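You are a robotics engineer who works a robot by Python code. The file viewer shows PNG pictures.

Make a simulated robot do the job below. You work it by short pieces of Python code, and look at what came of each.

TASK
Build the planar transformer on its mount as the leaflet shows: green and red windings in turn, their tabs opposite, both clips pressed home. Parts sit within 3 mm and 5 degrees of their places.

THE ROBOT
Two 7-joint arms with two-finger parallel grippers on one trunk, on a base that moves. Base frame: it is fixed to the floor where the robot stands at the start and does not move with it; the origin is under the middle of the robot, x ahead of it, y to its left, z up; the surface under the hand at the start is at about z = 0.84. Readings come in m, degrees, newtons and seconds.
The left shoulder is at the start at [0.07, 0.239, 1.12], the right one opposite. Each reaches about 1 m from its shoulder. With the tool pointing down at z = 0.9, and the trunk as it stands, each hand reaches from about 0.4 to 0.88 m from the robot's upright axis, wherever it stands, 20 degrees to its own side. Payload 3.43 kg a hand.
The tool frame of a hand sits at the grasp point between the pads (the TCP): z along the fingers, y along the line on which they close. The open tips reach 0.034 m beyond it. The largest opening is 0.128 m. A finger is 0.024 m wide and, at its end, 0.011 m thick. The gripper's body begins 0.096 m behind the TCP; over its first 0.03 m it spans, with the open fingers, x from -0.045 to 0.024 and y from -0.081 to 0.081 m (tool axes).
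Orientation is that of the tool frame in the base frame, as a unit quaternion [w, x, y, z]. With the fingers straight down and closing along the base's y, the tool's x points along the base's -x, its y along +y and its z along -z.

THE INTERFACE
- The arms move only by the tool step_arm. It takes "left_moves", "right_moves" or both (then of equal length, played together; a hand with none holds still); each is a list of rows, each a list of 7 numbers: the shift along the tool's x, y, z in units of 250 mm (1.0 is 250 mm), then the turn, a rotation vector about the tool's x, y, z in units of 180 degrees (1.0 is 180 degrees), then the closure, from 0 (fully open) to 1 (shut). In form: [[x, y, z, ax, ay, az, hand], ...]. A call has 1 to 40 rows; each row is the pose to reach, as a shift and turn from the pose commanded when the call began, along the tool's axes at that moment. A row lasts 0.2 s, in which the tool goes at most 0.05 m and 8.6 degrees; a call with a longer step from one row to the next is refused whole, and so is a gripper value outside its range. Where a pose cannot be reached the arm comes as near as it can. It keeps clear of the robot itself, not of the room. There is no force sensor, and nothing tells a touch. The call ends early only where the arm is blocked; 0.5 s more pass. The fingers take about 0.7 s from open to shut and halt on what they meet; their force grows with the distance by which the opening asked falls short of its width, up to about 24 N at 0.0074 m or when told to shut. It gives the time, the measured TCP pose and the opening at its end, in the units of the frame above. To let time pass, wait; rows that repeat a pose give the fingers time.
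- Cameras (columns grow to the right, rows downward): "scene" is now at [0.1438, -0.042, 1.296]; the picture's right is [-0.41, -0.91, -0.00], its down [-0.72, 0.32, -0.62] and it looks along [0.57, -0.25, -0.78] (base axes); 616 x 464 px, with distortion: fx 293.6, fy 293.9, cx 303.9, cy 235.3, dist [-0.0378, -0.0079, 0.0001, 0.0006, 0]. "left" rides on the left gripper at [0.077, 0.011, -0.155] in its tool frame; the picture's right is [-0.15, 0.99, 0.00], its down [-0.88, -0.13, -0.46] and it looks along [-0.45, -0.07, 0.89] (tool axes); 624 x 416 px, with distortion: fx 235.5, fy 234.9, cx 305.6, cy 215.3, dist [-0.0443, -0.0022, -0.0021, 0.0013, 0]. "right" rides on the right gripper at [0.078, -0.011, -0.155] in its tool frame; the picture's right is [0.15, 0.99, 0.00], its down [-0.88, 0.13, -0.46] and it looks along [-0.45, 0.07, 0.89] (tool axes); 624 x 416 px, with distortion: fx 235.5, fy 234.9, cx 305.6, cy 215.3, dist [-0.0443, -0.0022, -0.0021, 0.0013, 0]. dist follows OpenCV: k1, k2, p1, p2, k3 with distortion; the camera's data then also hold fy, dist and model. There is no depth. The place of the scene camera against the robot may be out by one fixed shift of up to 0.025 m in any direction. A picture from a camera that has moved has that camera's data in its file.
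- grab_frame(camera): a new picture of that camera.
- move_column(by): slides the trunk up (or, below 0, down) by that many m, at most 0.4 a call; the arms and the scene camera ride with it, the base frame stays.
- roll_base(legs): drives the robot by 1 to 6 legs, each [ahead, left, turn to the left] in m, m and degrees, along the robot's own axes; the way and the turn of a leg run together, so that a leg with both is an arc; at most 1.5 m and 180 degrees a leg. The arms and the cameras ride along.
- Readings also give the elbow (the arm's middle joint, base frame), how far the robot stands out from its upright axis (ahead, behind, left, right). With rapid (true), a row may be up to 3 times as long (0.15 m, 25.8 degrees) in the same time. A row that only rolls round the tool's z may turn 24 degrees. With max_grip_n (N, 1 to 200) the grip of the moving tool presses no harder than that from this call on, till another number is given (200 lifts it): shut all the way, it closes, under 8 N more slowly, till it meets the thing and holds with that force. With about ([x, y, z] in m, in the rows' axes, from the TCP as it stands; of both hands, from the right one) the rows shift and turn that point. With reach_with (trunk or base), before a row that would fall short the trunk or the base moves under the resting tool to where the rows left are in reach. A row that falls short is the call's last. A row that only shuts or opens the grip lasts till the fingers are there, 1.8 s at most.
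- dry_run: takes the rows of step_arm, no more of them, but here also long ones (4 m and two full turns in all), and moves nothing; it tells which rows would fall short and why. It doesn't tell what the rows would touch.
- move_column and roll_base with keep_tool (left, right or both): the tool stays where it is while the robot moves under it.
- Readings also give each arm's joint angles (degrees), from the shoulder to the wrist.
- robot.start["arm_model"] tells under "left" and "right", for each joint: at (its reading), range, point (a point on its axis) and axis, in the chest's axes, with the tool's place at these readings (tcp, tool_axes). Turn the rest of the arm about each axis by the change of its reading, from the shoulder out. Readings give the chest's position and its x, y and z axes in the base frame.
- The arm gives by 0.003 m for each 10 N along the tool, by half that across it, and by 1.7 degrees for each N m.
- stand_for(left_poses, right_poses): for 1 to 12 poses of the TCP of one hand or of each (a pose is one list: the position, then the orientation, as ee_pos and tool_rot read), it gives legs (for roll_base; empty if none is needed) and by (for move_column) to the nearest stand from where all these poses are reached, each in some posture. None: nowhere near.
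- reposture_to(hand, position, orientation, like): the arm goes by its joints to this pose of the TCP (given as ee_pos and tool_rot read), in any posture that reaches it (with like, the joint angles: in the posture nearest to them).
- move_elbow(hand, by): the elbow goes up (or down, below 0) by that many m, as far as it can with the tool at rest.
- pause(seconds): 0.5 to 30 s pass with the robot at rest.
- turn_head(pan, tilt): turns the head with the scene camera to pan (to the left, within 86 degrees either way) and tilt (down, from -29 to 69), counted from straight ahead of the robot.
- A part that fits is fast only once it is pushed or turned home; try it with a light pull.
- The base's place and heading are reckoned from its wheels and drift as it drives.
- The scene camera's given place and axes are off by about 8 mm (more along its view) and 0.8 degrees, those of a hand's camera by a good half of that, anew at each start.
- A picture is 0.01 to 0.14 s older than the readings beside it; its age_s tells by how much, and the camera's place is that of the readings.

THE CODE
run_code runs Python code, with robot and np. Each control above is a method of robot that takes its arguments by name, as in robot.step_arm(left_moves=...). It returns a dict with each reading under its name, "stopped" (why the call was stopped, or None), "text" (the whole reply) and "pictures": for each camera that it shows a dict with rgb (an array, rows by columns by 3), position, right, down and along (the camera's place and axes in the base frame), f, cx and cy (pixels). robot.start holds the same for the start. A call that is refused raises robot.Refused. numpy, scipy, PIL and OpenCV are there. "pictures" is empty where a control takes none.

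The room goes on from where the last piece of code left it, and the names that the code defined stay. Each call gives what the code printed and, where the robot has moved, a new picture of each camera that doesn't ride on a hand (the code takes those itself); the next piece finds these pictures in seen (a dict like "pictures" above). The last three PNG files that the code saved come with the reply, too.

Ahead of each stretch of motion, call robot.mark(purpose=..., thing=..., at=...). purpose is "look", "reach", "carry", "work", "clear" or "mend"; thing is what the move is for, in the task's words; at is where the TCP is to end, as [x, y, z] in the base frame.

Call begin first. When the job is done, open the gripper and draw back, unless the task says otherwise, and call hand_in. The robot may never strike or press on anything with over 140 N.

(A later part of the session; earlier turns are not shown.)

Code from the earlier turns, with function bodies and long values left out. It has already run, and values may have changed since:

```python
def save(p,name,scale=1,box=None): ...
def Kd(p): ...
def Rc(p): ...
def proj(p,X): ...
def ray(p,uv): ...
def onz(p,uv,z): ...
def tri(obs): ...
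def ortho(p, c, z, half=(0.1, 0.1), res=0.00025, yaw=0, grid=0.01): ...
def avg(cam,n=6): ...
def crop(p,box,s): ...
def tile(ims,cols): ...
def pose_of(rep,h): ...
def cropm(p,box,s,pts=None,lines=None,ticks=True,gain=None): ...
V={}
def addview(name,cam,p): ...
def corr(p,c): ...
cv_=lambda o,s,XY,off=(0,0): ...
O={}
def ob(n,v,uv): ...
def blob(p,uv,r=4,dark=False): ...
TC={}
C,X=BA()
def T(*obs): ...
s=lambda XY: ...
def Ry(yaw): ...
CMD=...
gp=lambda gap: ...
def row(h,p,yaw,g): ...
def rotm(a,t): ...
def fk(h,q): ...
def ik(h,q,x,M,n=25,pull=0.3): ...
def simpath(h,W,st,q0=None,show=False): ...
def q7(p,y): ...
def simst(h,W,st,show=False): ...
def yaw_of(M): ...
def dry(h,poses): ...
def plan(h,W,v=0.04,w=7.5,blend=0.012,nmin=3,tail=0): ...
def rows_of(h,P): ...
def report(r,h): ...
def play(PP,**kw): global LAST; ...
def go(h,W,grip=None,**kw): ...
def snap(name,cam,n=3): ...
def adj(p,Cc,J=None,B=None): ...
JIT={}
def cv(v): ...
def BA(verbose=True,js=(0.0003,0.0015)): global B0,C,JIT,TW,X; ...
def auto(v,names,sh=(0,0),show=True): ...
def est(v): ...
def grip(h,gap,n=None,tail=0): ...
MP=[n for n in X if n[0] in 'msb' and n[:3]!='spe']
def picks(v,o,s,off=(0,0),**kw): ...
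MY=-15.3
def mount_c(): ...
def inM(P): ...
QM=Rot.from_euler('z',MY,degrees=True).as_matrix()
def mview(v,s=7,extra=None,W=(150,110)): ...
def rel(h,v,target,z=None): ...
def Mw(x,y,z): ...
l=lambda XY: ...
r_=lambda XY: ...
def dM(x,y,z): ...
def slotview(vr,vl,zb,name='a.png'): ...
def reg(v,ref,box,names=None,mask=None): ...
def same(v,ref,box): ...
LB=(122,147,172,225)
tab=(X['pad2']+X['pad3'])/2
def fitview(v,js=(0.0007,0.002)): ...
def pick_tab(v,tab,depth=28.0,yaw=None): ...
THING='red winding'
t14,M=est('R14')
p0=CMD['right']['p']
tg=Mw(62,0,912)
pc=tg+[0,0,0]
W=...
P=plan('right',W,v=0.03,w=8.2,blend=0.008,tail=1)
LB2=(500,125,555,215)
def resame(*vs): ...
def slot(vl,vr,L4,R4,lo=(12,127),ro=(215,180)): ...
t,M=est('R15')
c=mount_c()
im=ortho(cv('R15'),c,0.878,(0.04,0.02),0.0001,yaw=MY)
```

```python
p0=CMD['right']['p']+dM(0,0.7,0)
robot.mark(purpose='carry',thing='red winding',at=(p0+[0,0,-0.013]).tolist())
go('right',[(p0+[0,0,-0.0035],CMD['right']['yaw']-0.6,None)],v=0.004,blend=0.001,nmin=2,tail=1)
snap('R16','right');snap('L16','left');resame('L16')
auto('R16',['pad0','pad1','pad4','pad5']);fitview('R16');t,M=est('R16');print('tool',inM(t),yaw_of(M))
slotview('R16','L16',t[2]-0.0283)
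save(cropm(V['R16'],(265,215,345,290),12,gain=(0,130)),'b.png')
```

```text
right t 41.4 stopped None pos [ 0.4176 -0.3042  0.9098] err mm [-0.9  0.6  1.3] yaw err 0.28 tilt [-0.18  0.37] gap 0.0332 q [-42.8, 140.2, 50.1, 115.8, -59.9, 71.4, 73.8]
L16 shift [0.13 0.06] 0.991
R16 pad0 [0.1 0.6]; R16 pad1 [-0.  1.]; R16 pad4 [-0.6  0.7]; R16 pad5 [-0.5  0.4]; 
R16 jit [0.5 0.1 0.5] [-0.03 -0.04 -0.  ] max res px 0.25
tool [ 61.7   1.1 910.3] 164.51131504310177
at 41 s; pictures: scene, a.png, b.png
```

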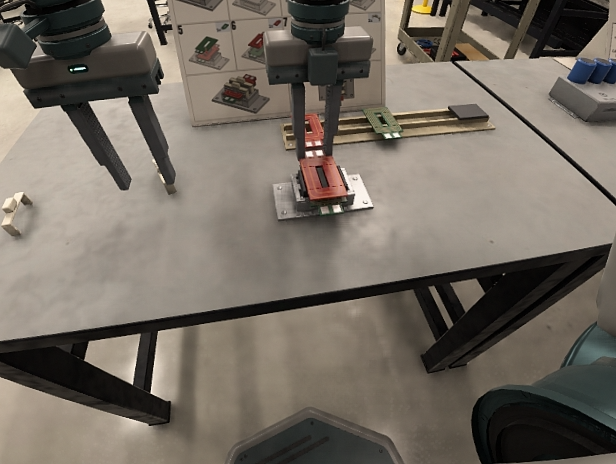

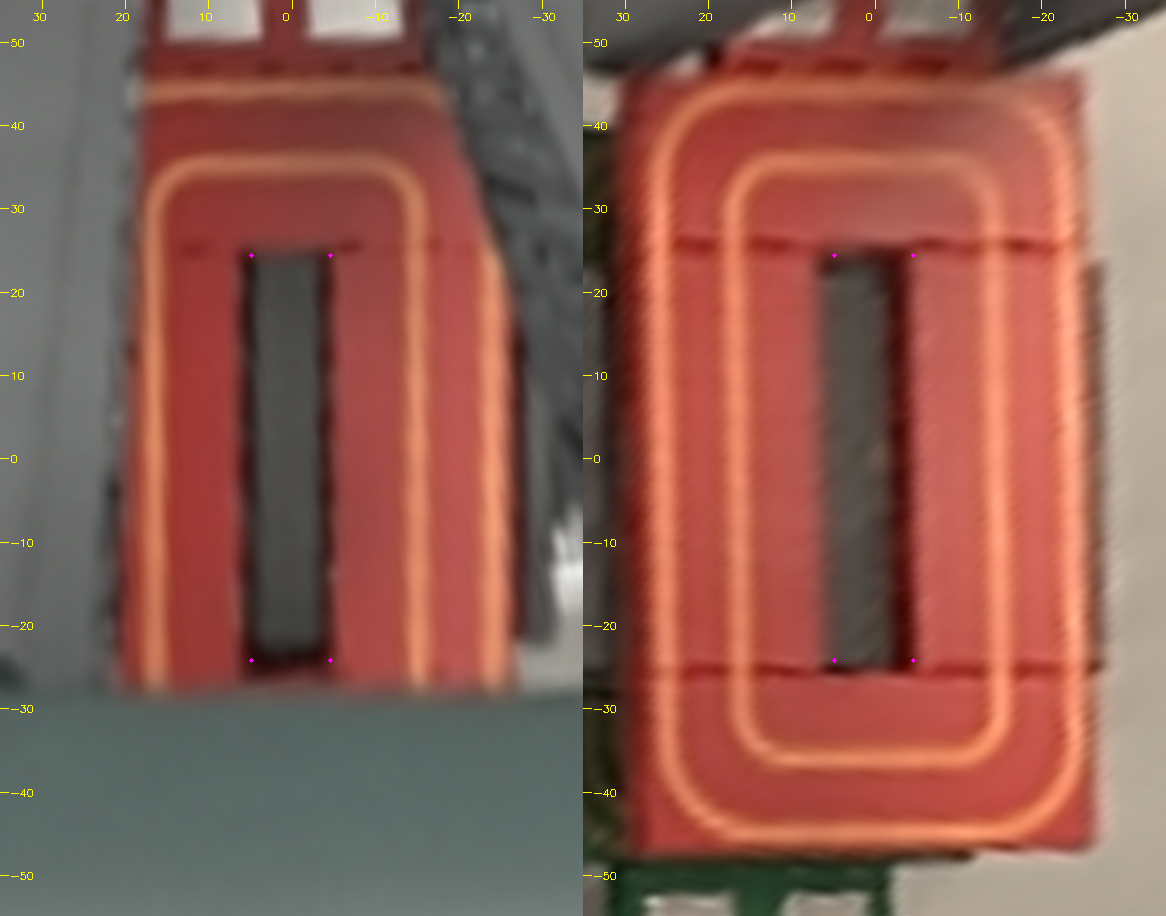

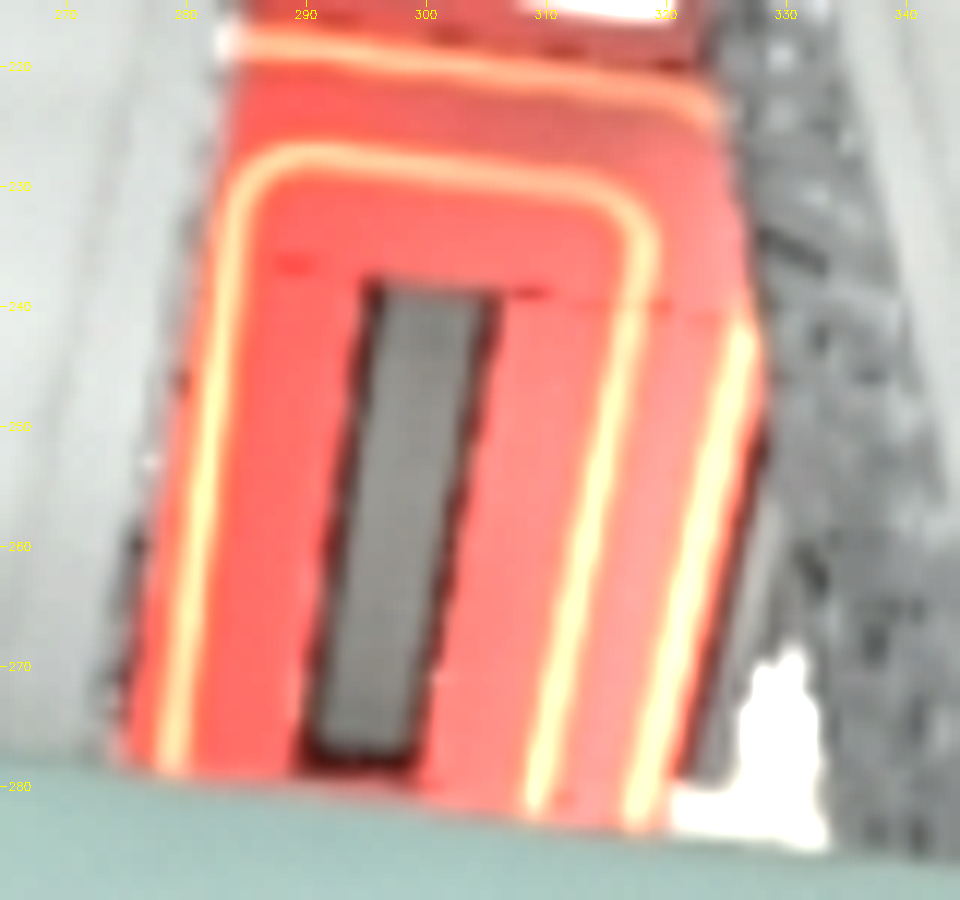

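```python
p0=CMD['right']['p']
go('right',[(p0+[0,0,-0.0098],None,None)],v=0.004,blend=0.001,tail=1)
snap('R17','right');snap('L17','left');resame('L17')
auto('R17',['pad0','pad1','pad4','pad5']);fitview('R17');t,M=est('R17');print('tool',inM(t),yaw_of(M))
slotview('R17','L17',0.872)
save(mview('L17',7,W=(170,130)),'c.png')
```

```text
right t 42.7 stopped None pos [ 0.419  -0.3028  0.9005] err mm [0.5 2.  1.8] yaw err 0.06 tilt [-0.32  0.16] gap 0.0332 q [-43.4, 140.5, 49.5, 116.2, -60.6, 70.4, 74.4]
L17 shift [-0.05  0.11] 0.995
R17 pad0 [-0.5  0.2]; R17 pad1 [-0.6  0.8]; R17 pad4 [-1.2  0.5]; R17 pad5 [-1.   0.3]; 
R17 jit [ 0.3 -0.3  0.4] [-0.05 -0.02  0.03] max res px 0.31
tool [ 61.1   1.5 901.4] 164.27598283183525
L17 origin [ 12 127] scale 7
at 43 s; pictures: scene, a.png, c.png
```

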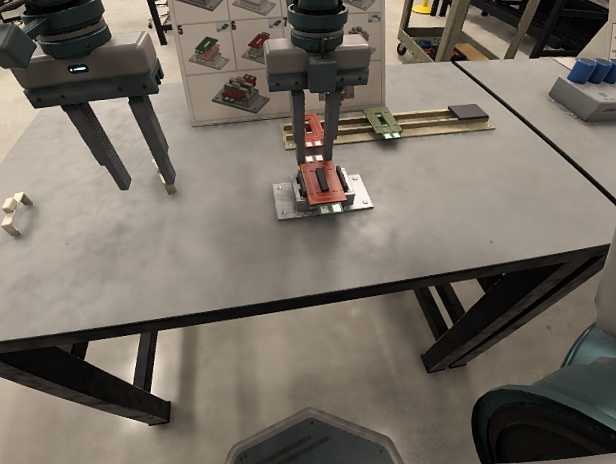

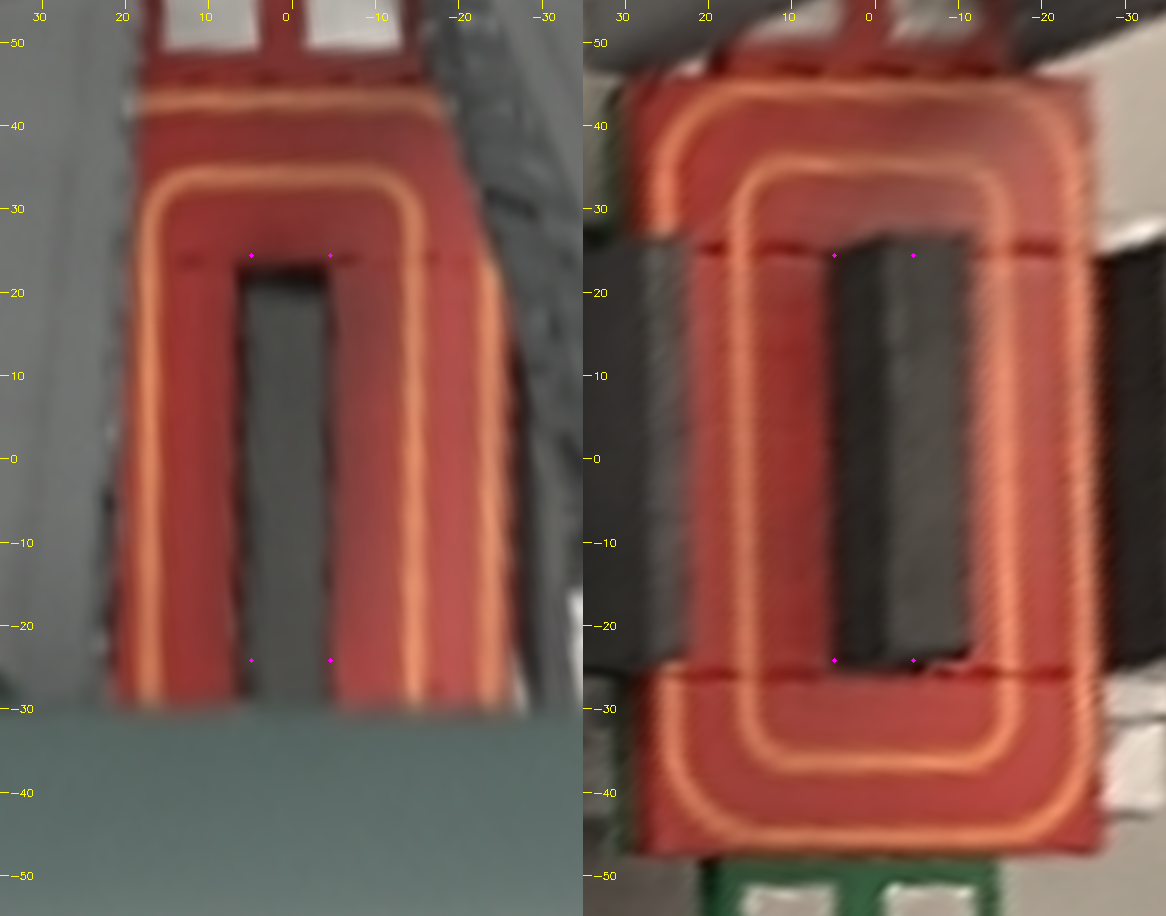

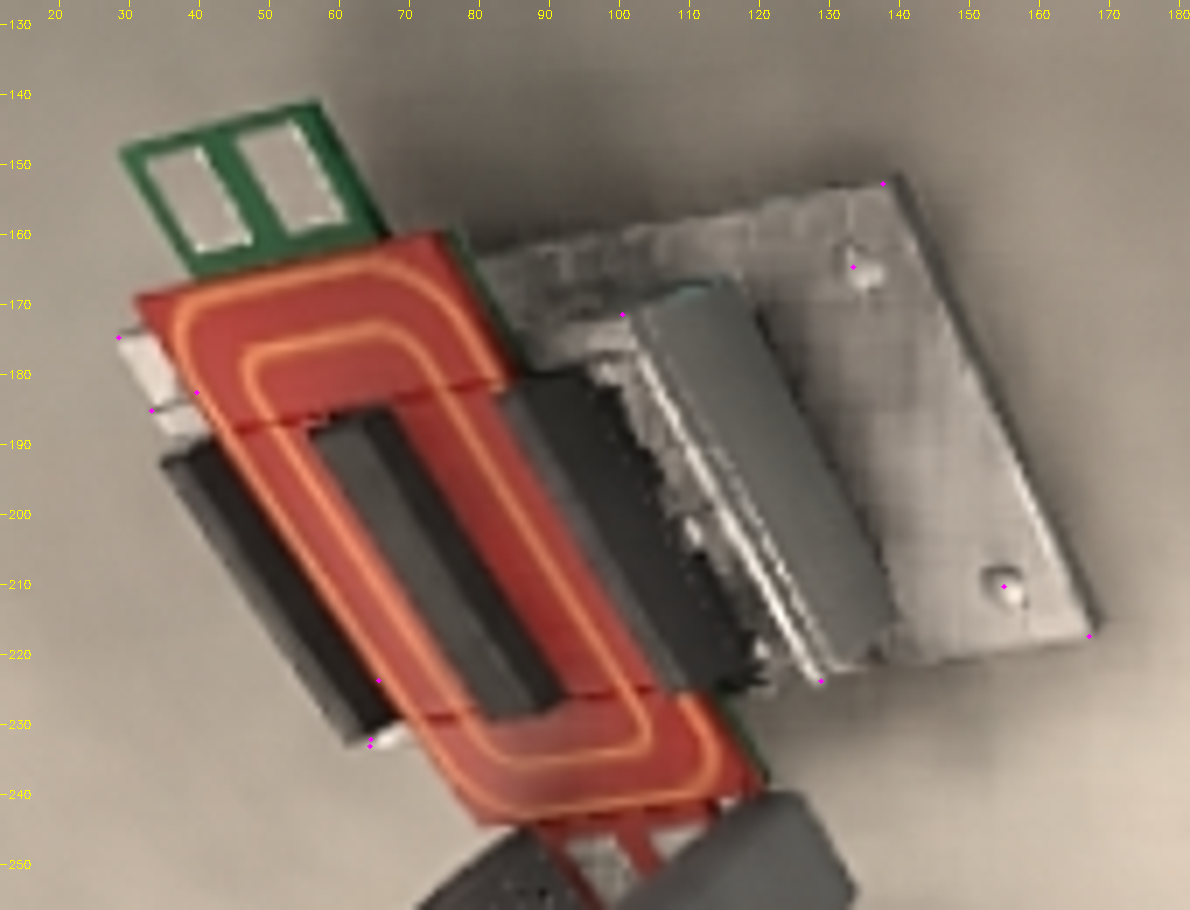

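```python
robot.mark(purpose='clear',thing='red winding',at=(CMD['right']['p']+[0,0,0.035]).tolist())
grip('right',0.05)
p0=CMD['right']['p']
tab=(X['pad4']+X['pad5'])/2; tg=tab+dM(-4,0,0); tg[2]=0.902; pc=tg+[0.0003,0,0.001]
robot.mark(purpose='reach',thing='green winding',at=tg.tolist())
W=[(p0+[0,0,0.032],None,None),(pc+[0,0,0.03],-25,None),(pc+[0,0,0.015],-15.4,None),(pc,None,None)]
go('right',W,v=0.03,w=8.2,blend=0.008)
snap('R18','right');snap('L18','left');snap('S18','scene');resame('L18')
auto('R18',['pad0','pad1','pad4','pad5']);fitview('R18'); t,M=est('R18'); print(inM(t),yaw_of(M),inM(tab))
save(ortho(cv('R18'),tab+QM@[0.04,0,0],tab[2],(0.07,0.05),0.00016,yaw=MY),'a.png')
save(mview('L18',6,W=(170,150)),'c.png'); save(V['R18'],'r.png',2)
```

```text
right t 43.3 stopped None pos [ 0.4171 -0.3038  0.8987] err mm [-1.4  1.   0. ] yaw err 0.06 tilt [-0.11  0.02] gap 0.0501 q [-43.4, 140.6, 49.2, 116.6, -61.1, 70.1, 74.8]
right t 49.0 stopped None pos [ 0.4291 -0.4778  0.9038] err mm [-0.8 -1.5  0.8] yaw err -0.0 tilt [-0.33  0.16] gap 0.0501 q [-47.9, 118.7, 56.5, 108.5, -70.4, 88.5, -123.6]
L18 shift [ 0.12 -0.01] 0.996
R18 pad0 [-0.6  1. ]; R18 pad1 [-0.7  0.9]; R18 pad4 [-1.  1.]; R18 pad5 [-0.8  1.1]; 
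R18 jit [-0.4  0.7 -0.6] [ 0.04  0.07 -0.01] max res px 0.13
[ 117.5 -163.3  902.9] -15.497660831063333 [ 121.8 -161.8  856.3]
L18 origin [ 12 117] scale 6
at 49 s; pictures: scene, a.png, c.png, r.png
```

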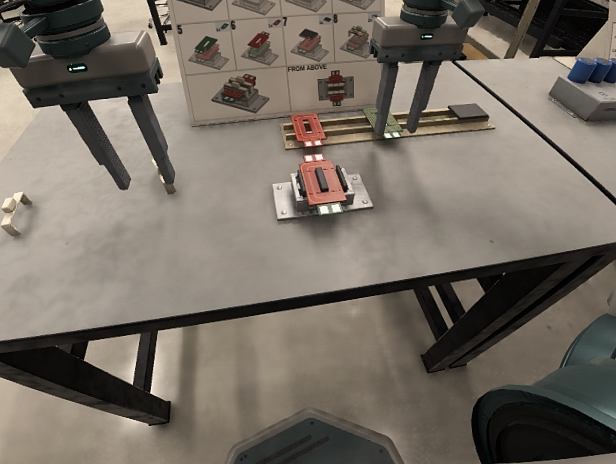

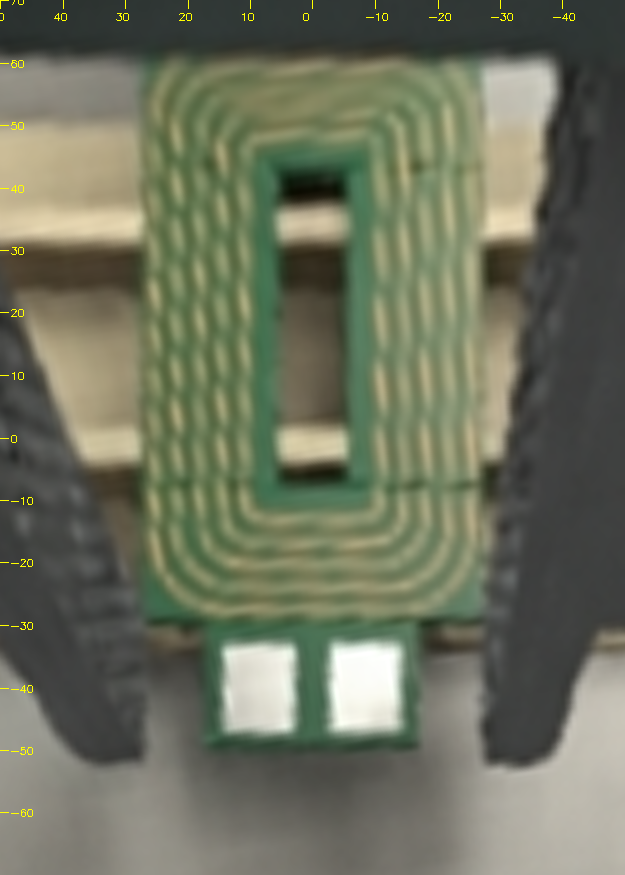

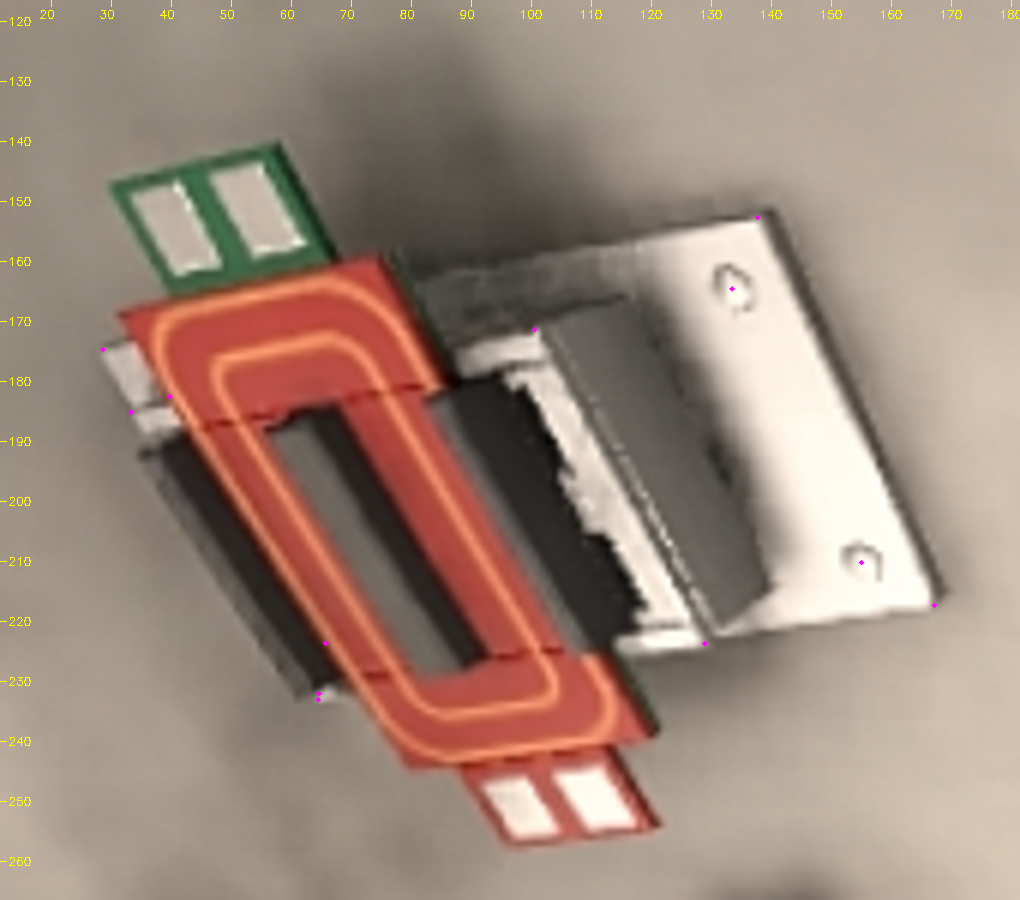

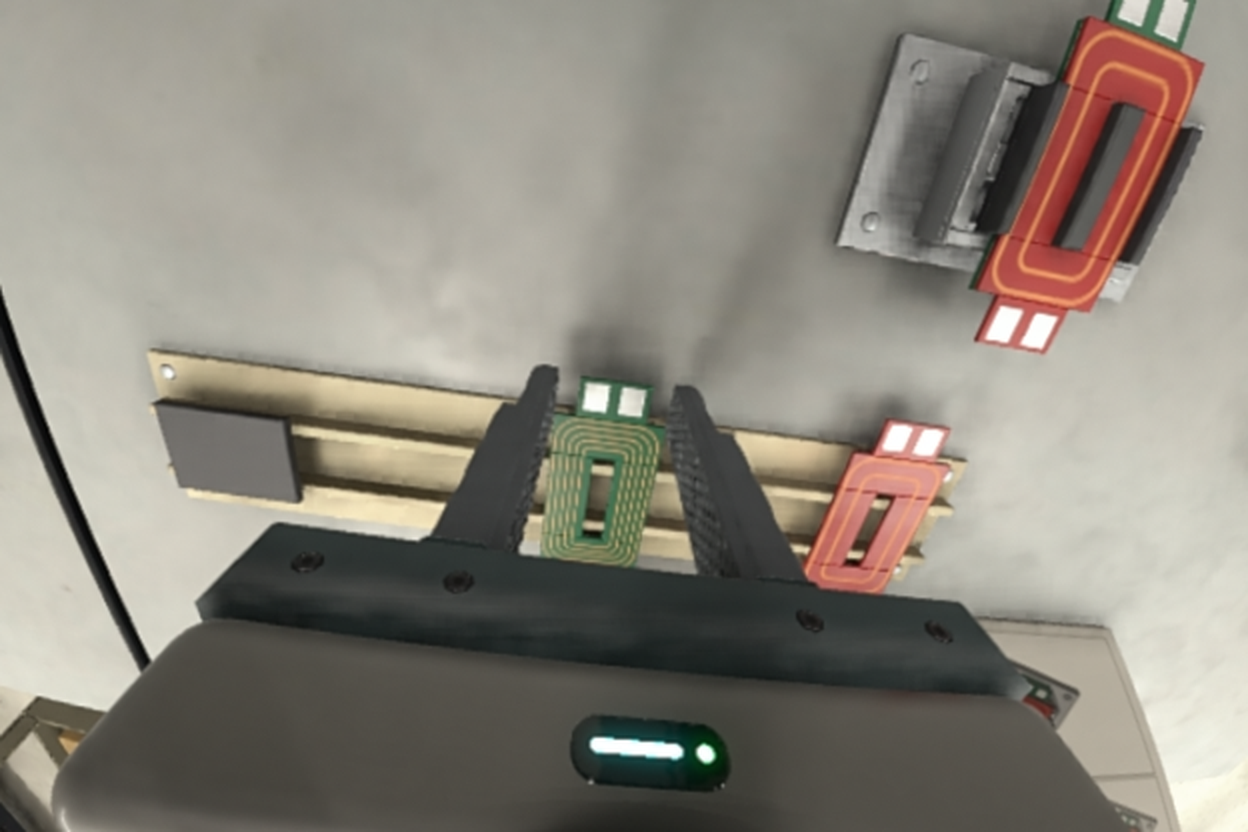

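```python
THING='green winding'
r=pick_tab('R18',tab,depth=29.0)
snap('R19','right');auto('R19',['pad0','pad1']);fitview('R19');t19,M=est('R19');print(inM(t19),yaw_of(M))
def inhand(v,depth):
    """pad centres in the tool frame, for a board whose top is depth below the TCP"""
    q=corr(TC['right'],C['right']); q['rgb']=V[v]['rgb']
    uv=[blob(q,u,11) for u in((296.5,205),(315.3,208))]; P=onz(q,uv,depth); return P.mean(0)*1000
h0=inhand('R10',0.0274); d19=t19[2]-tab[2]; h1=inhand('R19',d19); print(h0,h1,inhand('R15',0.0285))
if 0.029<r['right_finger_gap']<0.037:
    p0=CMD['right']['p']; pc=V['R11']['cmd']['p']+dM(h1[0]-h0[0],-(h1[1]-h0[1]),0); pc[2]=0.9125+(d19-0.0274)
    robot.mark(purpose='carry',thing='green winding',at=pc.tolist())
    go('right',[(p0+[0,0,0.043],None,None),(pc+[0,0,0.018],-15.0,None),(pc,None,None)],v=0.035,blend=0.01,tail=1)
    snap('R20','right');snap('L20','left');resame('L20')
    save(mview('L20',8,W=(170,130)),'b.png'); save(cropm(V['R20'],(215,180,385,295),8,pts=proj(cv('R20'),[X[n] for n in MP])),'a.png')
```

```text
right t 50.3 stopped None pos [ 0.4301 -0.4748  0.8861] err mm [-0.5  0.1  0.7] yaw err 0.26 tilt [-0.08  0.24] gap 0.0501 q [-49.1, 118.5, 55.6, 109.6, -71.9, 86.4, -123.2]
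right t 51.3 stopped None pos [ 0.4298 -0.4744  0.8861] err mm [-0.8  0.5  0.7] yaw err 0.14 tilt [-0.42  0.29] gap 0.0332 q [-49.1, 118.6, 55.6, 109.4, -71.6, 86.4, -123.3]
R19 pad0 [0.4 0.8]; R19 pad1 [0.5 1. ]; 
R19 jit [-0.4 -0.1 -0.3] [-0.03  0.06  0.01] max res px 0.11
[ 117.9 -160.5  885.1] -15.044651614581738
[-4.14056139  0.59802733 27.4       ] [-4.89760979  0.40576485 28.80942751] [-4.3037781   0.36223614 28.5       ]
right t 54.0 stopped None pos [ 0.2991 -0.2724  0.9145] err mm [0.5 0.2 0.6] yaw err -0.17 tilt [-0.2   0.26] gap 0.0332 q [-43.1, 135.8, 63.0, 135.4, -60.9, 74.0, -85.9]
L20 shift [0.27 0.03] 0.993
L20 origin [ 13 127] scale 8
at 54 s; pictures: scene, b.png, a.png
```

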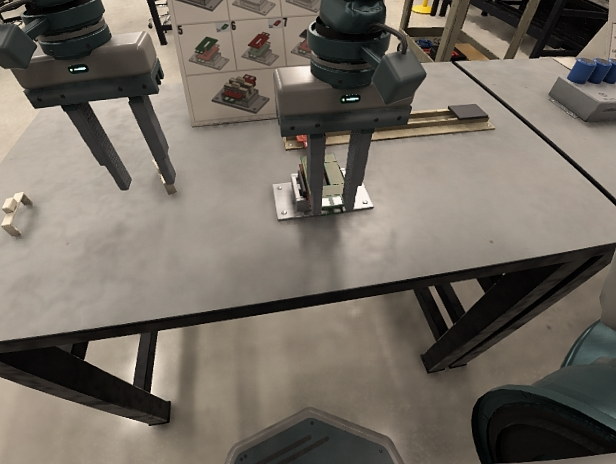

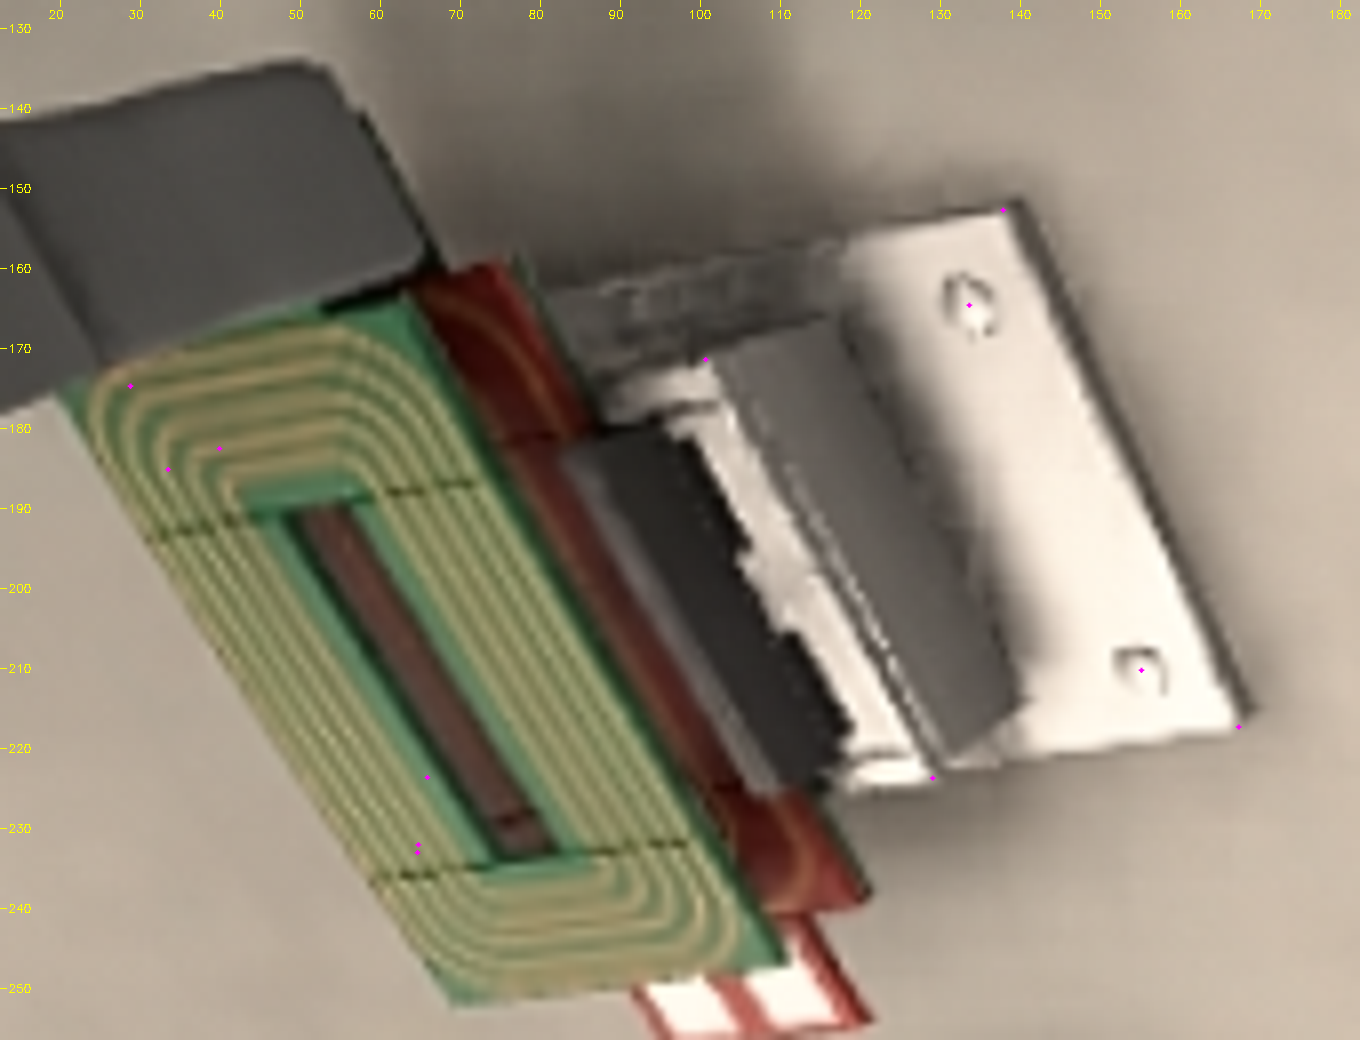

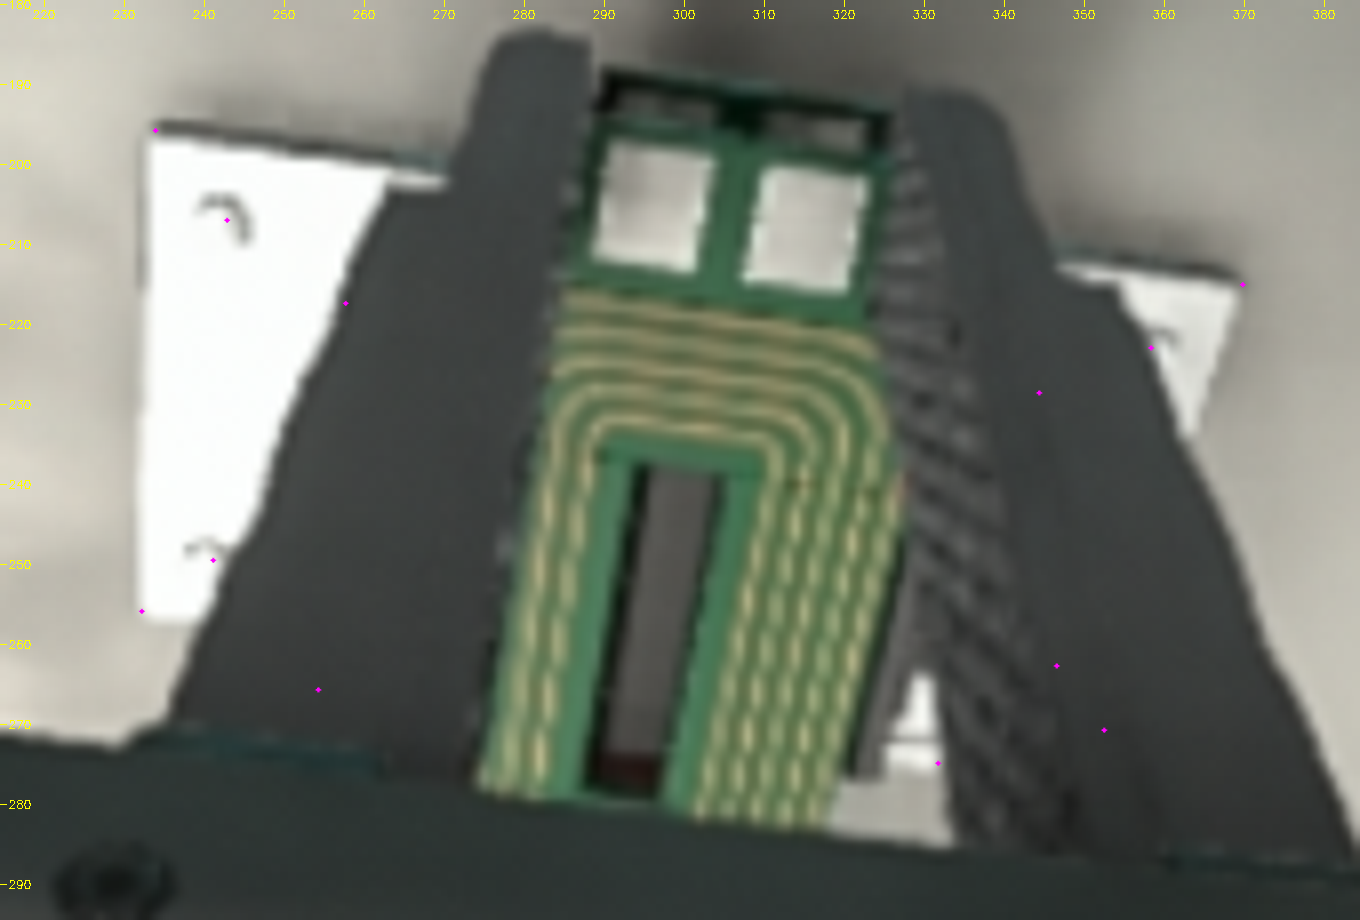

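```python
picks('R20',(215,180),8,mNR=(149,134),mNL=(1241,283),mFR=(139,617),sNR=(221,222),sNL=(1155,350))
auto('R20',['speck2']);fitview('R20')
slot('L20','R20',[(281,511),(353,499),(495,864),(563,851)],[(635,463),(727,473),(578,800),(662,808)],lo=(13,127))
t,M=est('R20');print('tool',inM(t),yaw_of(M))
slotview('R20','L20',0.8852)
c=mount_c(); im=ortho(cv('R20'),c,0.878,(0.04,0.02),0.0001,yaw=MY); save(np.clip(im.astype(float)*1.8,0,255).astype(np.uint8),'b.png')
```

```text
R20 speck2 [-1.4 -0.2]; 
R20 jit [ 0.3  0.1 -0.9] [ 0.06  0.01 -0.03] max res px 0.58
[-25.5  -5.8 885.2] [array([-0.1,  0.3]), array([ 0.1, -0.3])]
[-25.4   5.  884.8] [array([-0. ,  0.2]), array([ 0.1, -0.2])]
[ 25.4  -6.4 886.4] [array([-0.1,  0.3]), array([ 0.1, -0.3])]
[ 25.2   4.5 886.1] [array([-0.1,  0.5]), array([ 0.2, -0.5])]
centre [-7.50000e-02 -6.75000e-01  8.85625e+02]
tool [-6.19e+01 -5.00e-01  9.14e+02] -15.141658681088709
at 54 s; pictures: a.png, b.png
```

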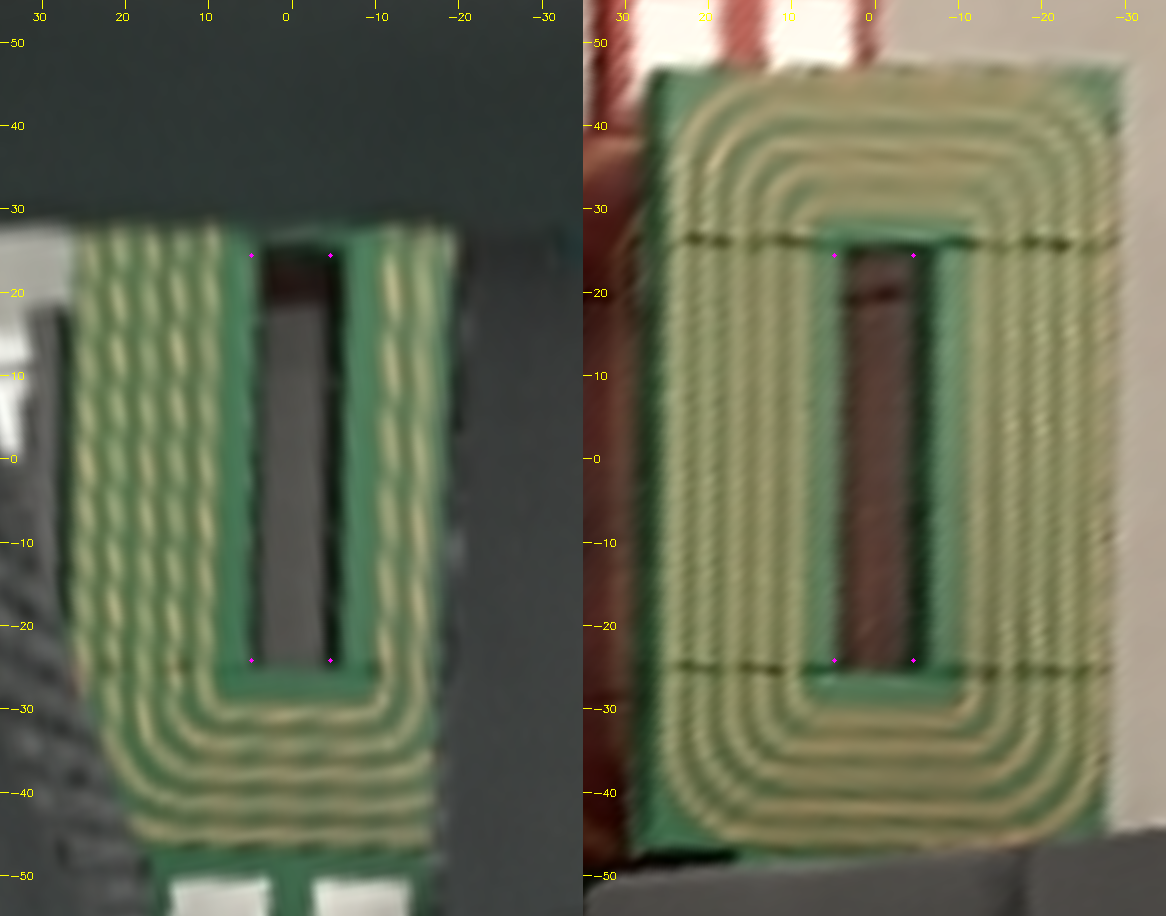

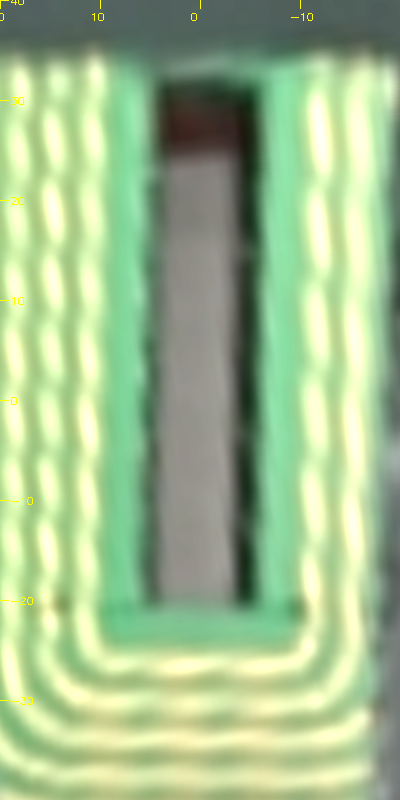

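```python
p0=CMD['right']['p']+dM(0.1,0.25,0)
robot.mark(purpose='carry',thing='green winding',at=(p0+[0,0,-0.012]).tolist())
go('right',[(p0+[0,0,-0.0045],CMD['right']['yaw']+0.75,None)],v=0.004,blend=0.001,nmin=2,tail=1)
snap('R21','right');snap('L21','left');resame('L21')
def track(v,ref,names,r=7):
    for n in names:
        u=np.round(O[n][ref]).astype(int); 
        try: d,cc=reg(v,ref,(u[0]-r,u[1]-r,u[0]+r+1,u[1]+r+1))
        except Exception as e: print(n,'fail'); continue
        if cc>0.9: ob(n,v,O[n][ref]+d)
        print(n,np.round(d,1),round(cc,2),end='; ')
track('R21','R20',['mNR','mNL','sNR','mFR'],5); auto('R21',['speck2']);fitview('R21');t,M=est('R21');print('tool',inM(t),yaw_of(M))
slotview('R21','L21',t[2]-0.0285)
save(cropm(V['R21'],(265,215,345,290),12,gain=(0,160)),'b.png')
```

```text
right t 55.3 stopped None pos [ 0.2969 -0.2714  0.9113] err mm [-1.8  0.9  1.9] yaw err 0.11 tilt [0.13 0.1 ] gap 0.0332 q [-43.5, 135.9, 62.8, 135.9, -61.6, 73.5, -86.2]
L21 shift [0.   0.21] 0.995
mNR [-1.7  1.2] 0.99; mNL fail
sNR [-1.5  1.3] 0.98; mFR [-2.3  1.2] 0.99; R21 speck2 [-1.7 -0.4]; 
R21 jit [ 0.2  0.4 -0.6] [ 0.08 -0.02  0.02] max res px 0.32
tool [-6.300e+01 -1.000e-01  9.099e+02] -14.203480798642579
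at 55 s; pictures: scene, a.png, b.png
```

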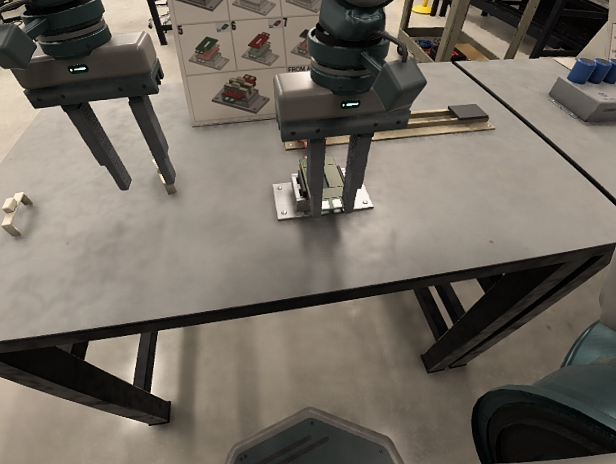

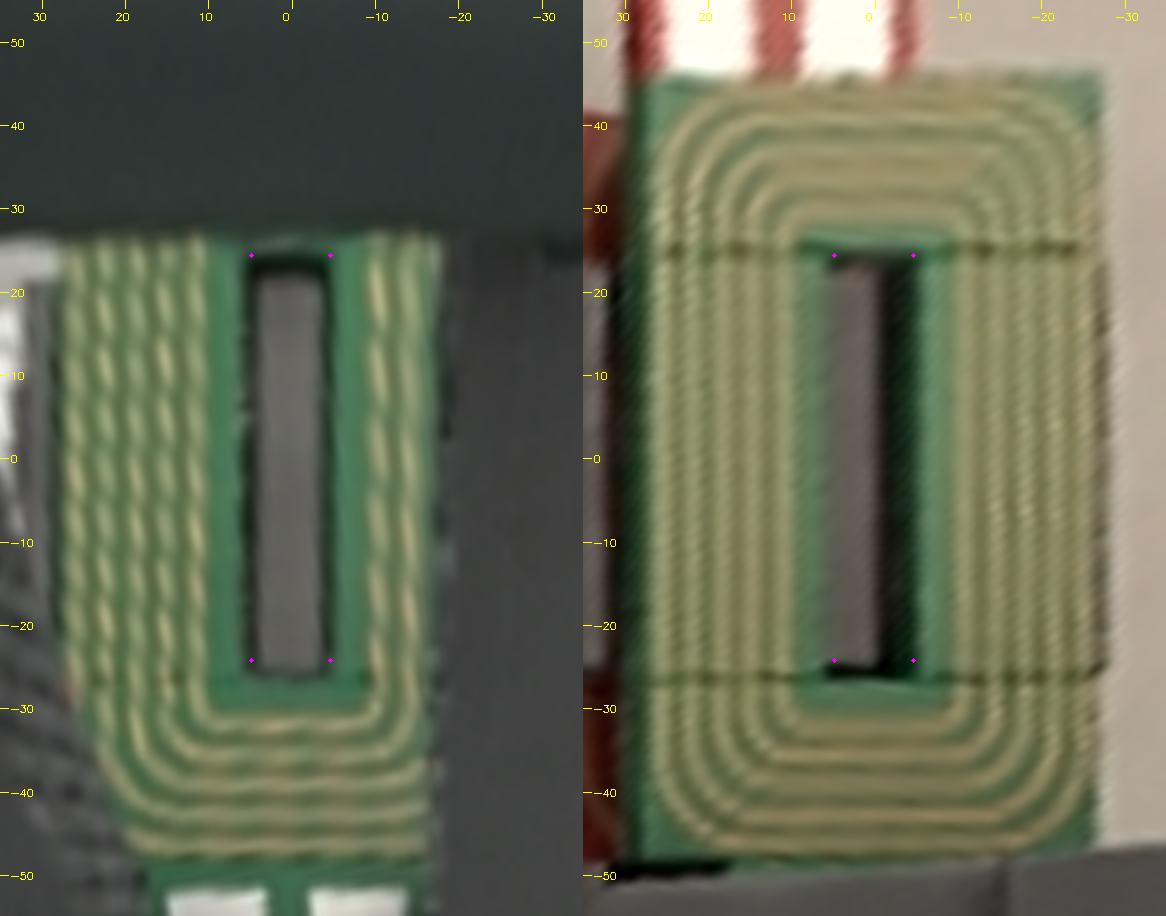

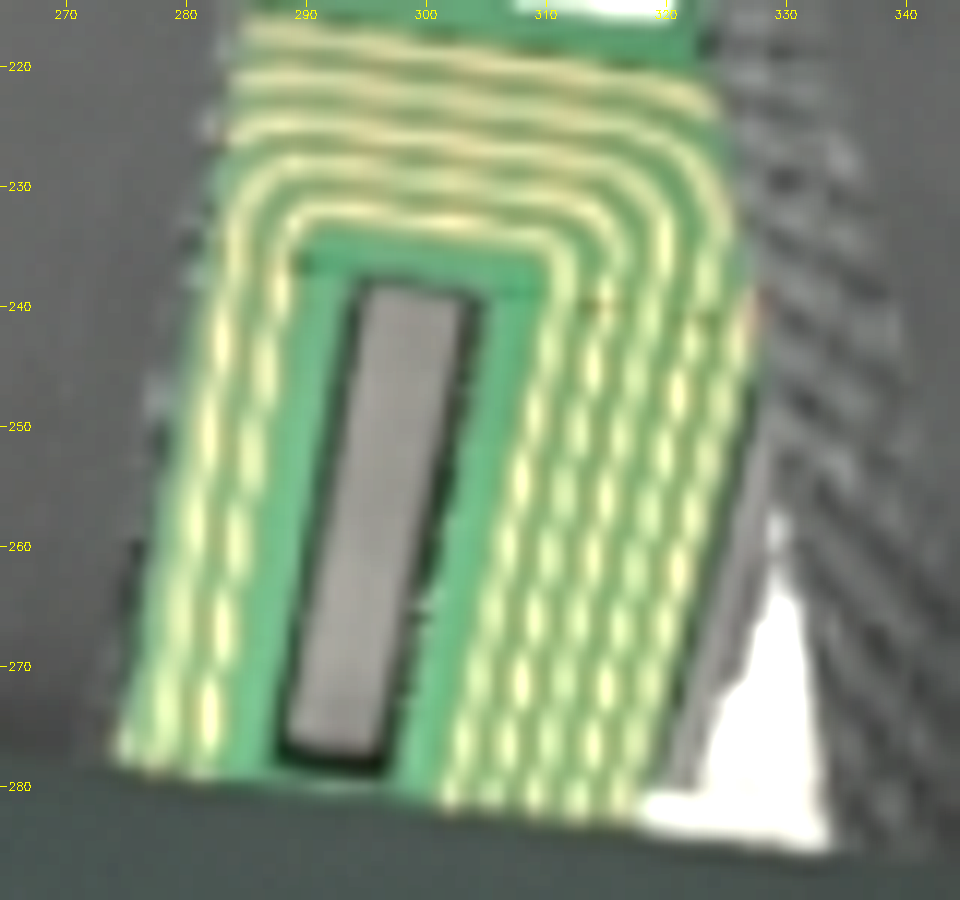

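```python
p0=CMD['right']['p']+dM(0.8,0,0)
go('right',[(p0+[0,0,-0.001],None,None),(p0+[0,0,-0.007],None,None)],v=0.003,blend=0.0005,tail=1)
snap('R22','right');snap('L22','left');resame('L22')
track('R22','R20',['mNR','mNL','sNR','mFR'],6); auto('R22',['speck2']);fitview('R22');t,M=est('R22');print('tool',inM(t),yaw_of(M))
slotview('R22','L22',0.8745)
save(mview('L22',7,W=(170,130)),'c.png')
```

```text
right t 56.5 stopped None pos [ 0.2989 -0.272   0.9057] err mm [-0.6  0.6  3.3] yaw err 0.0 tilt [0.14 0.21] gap 0.0332 q [-43.9, 136.1, 62.4, 136.1, -62.4, 73.0, -85.7]
L22 shift [-0.18  0.42] 0.994
mNR fail
mNL fail
sNR fail
mFR [-3.   3.6] 0.97; R22 speck2 [0.3 0.4]; 
R22 jit [-0.2 -0.5 -0.5] [-0.02  0.04 -0.03] max res px 0.34
tool [-6.25e+01 -3.00e-01  9.05e+02] -14.408739605020612
L22 origin [ 12 127] scale 7
at 57 s; pictures: scene, a.png, c.png
```

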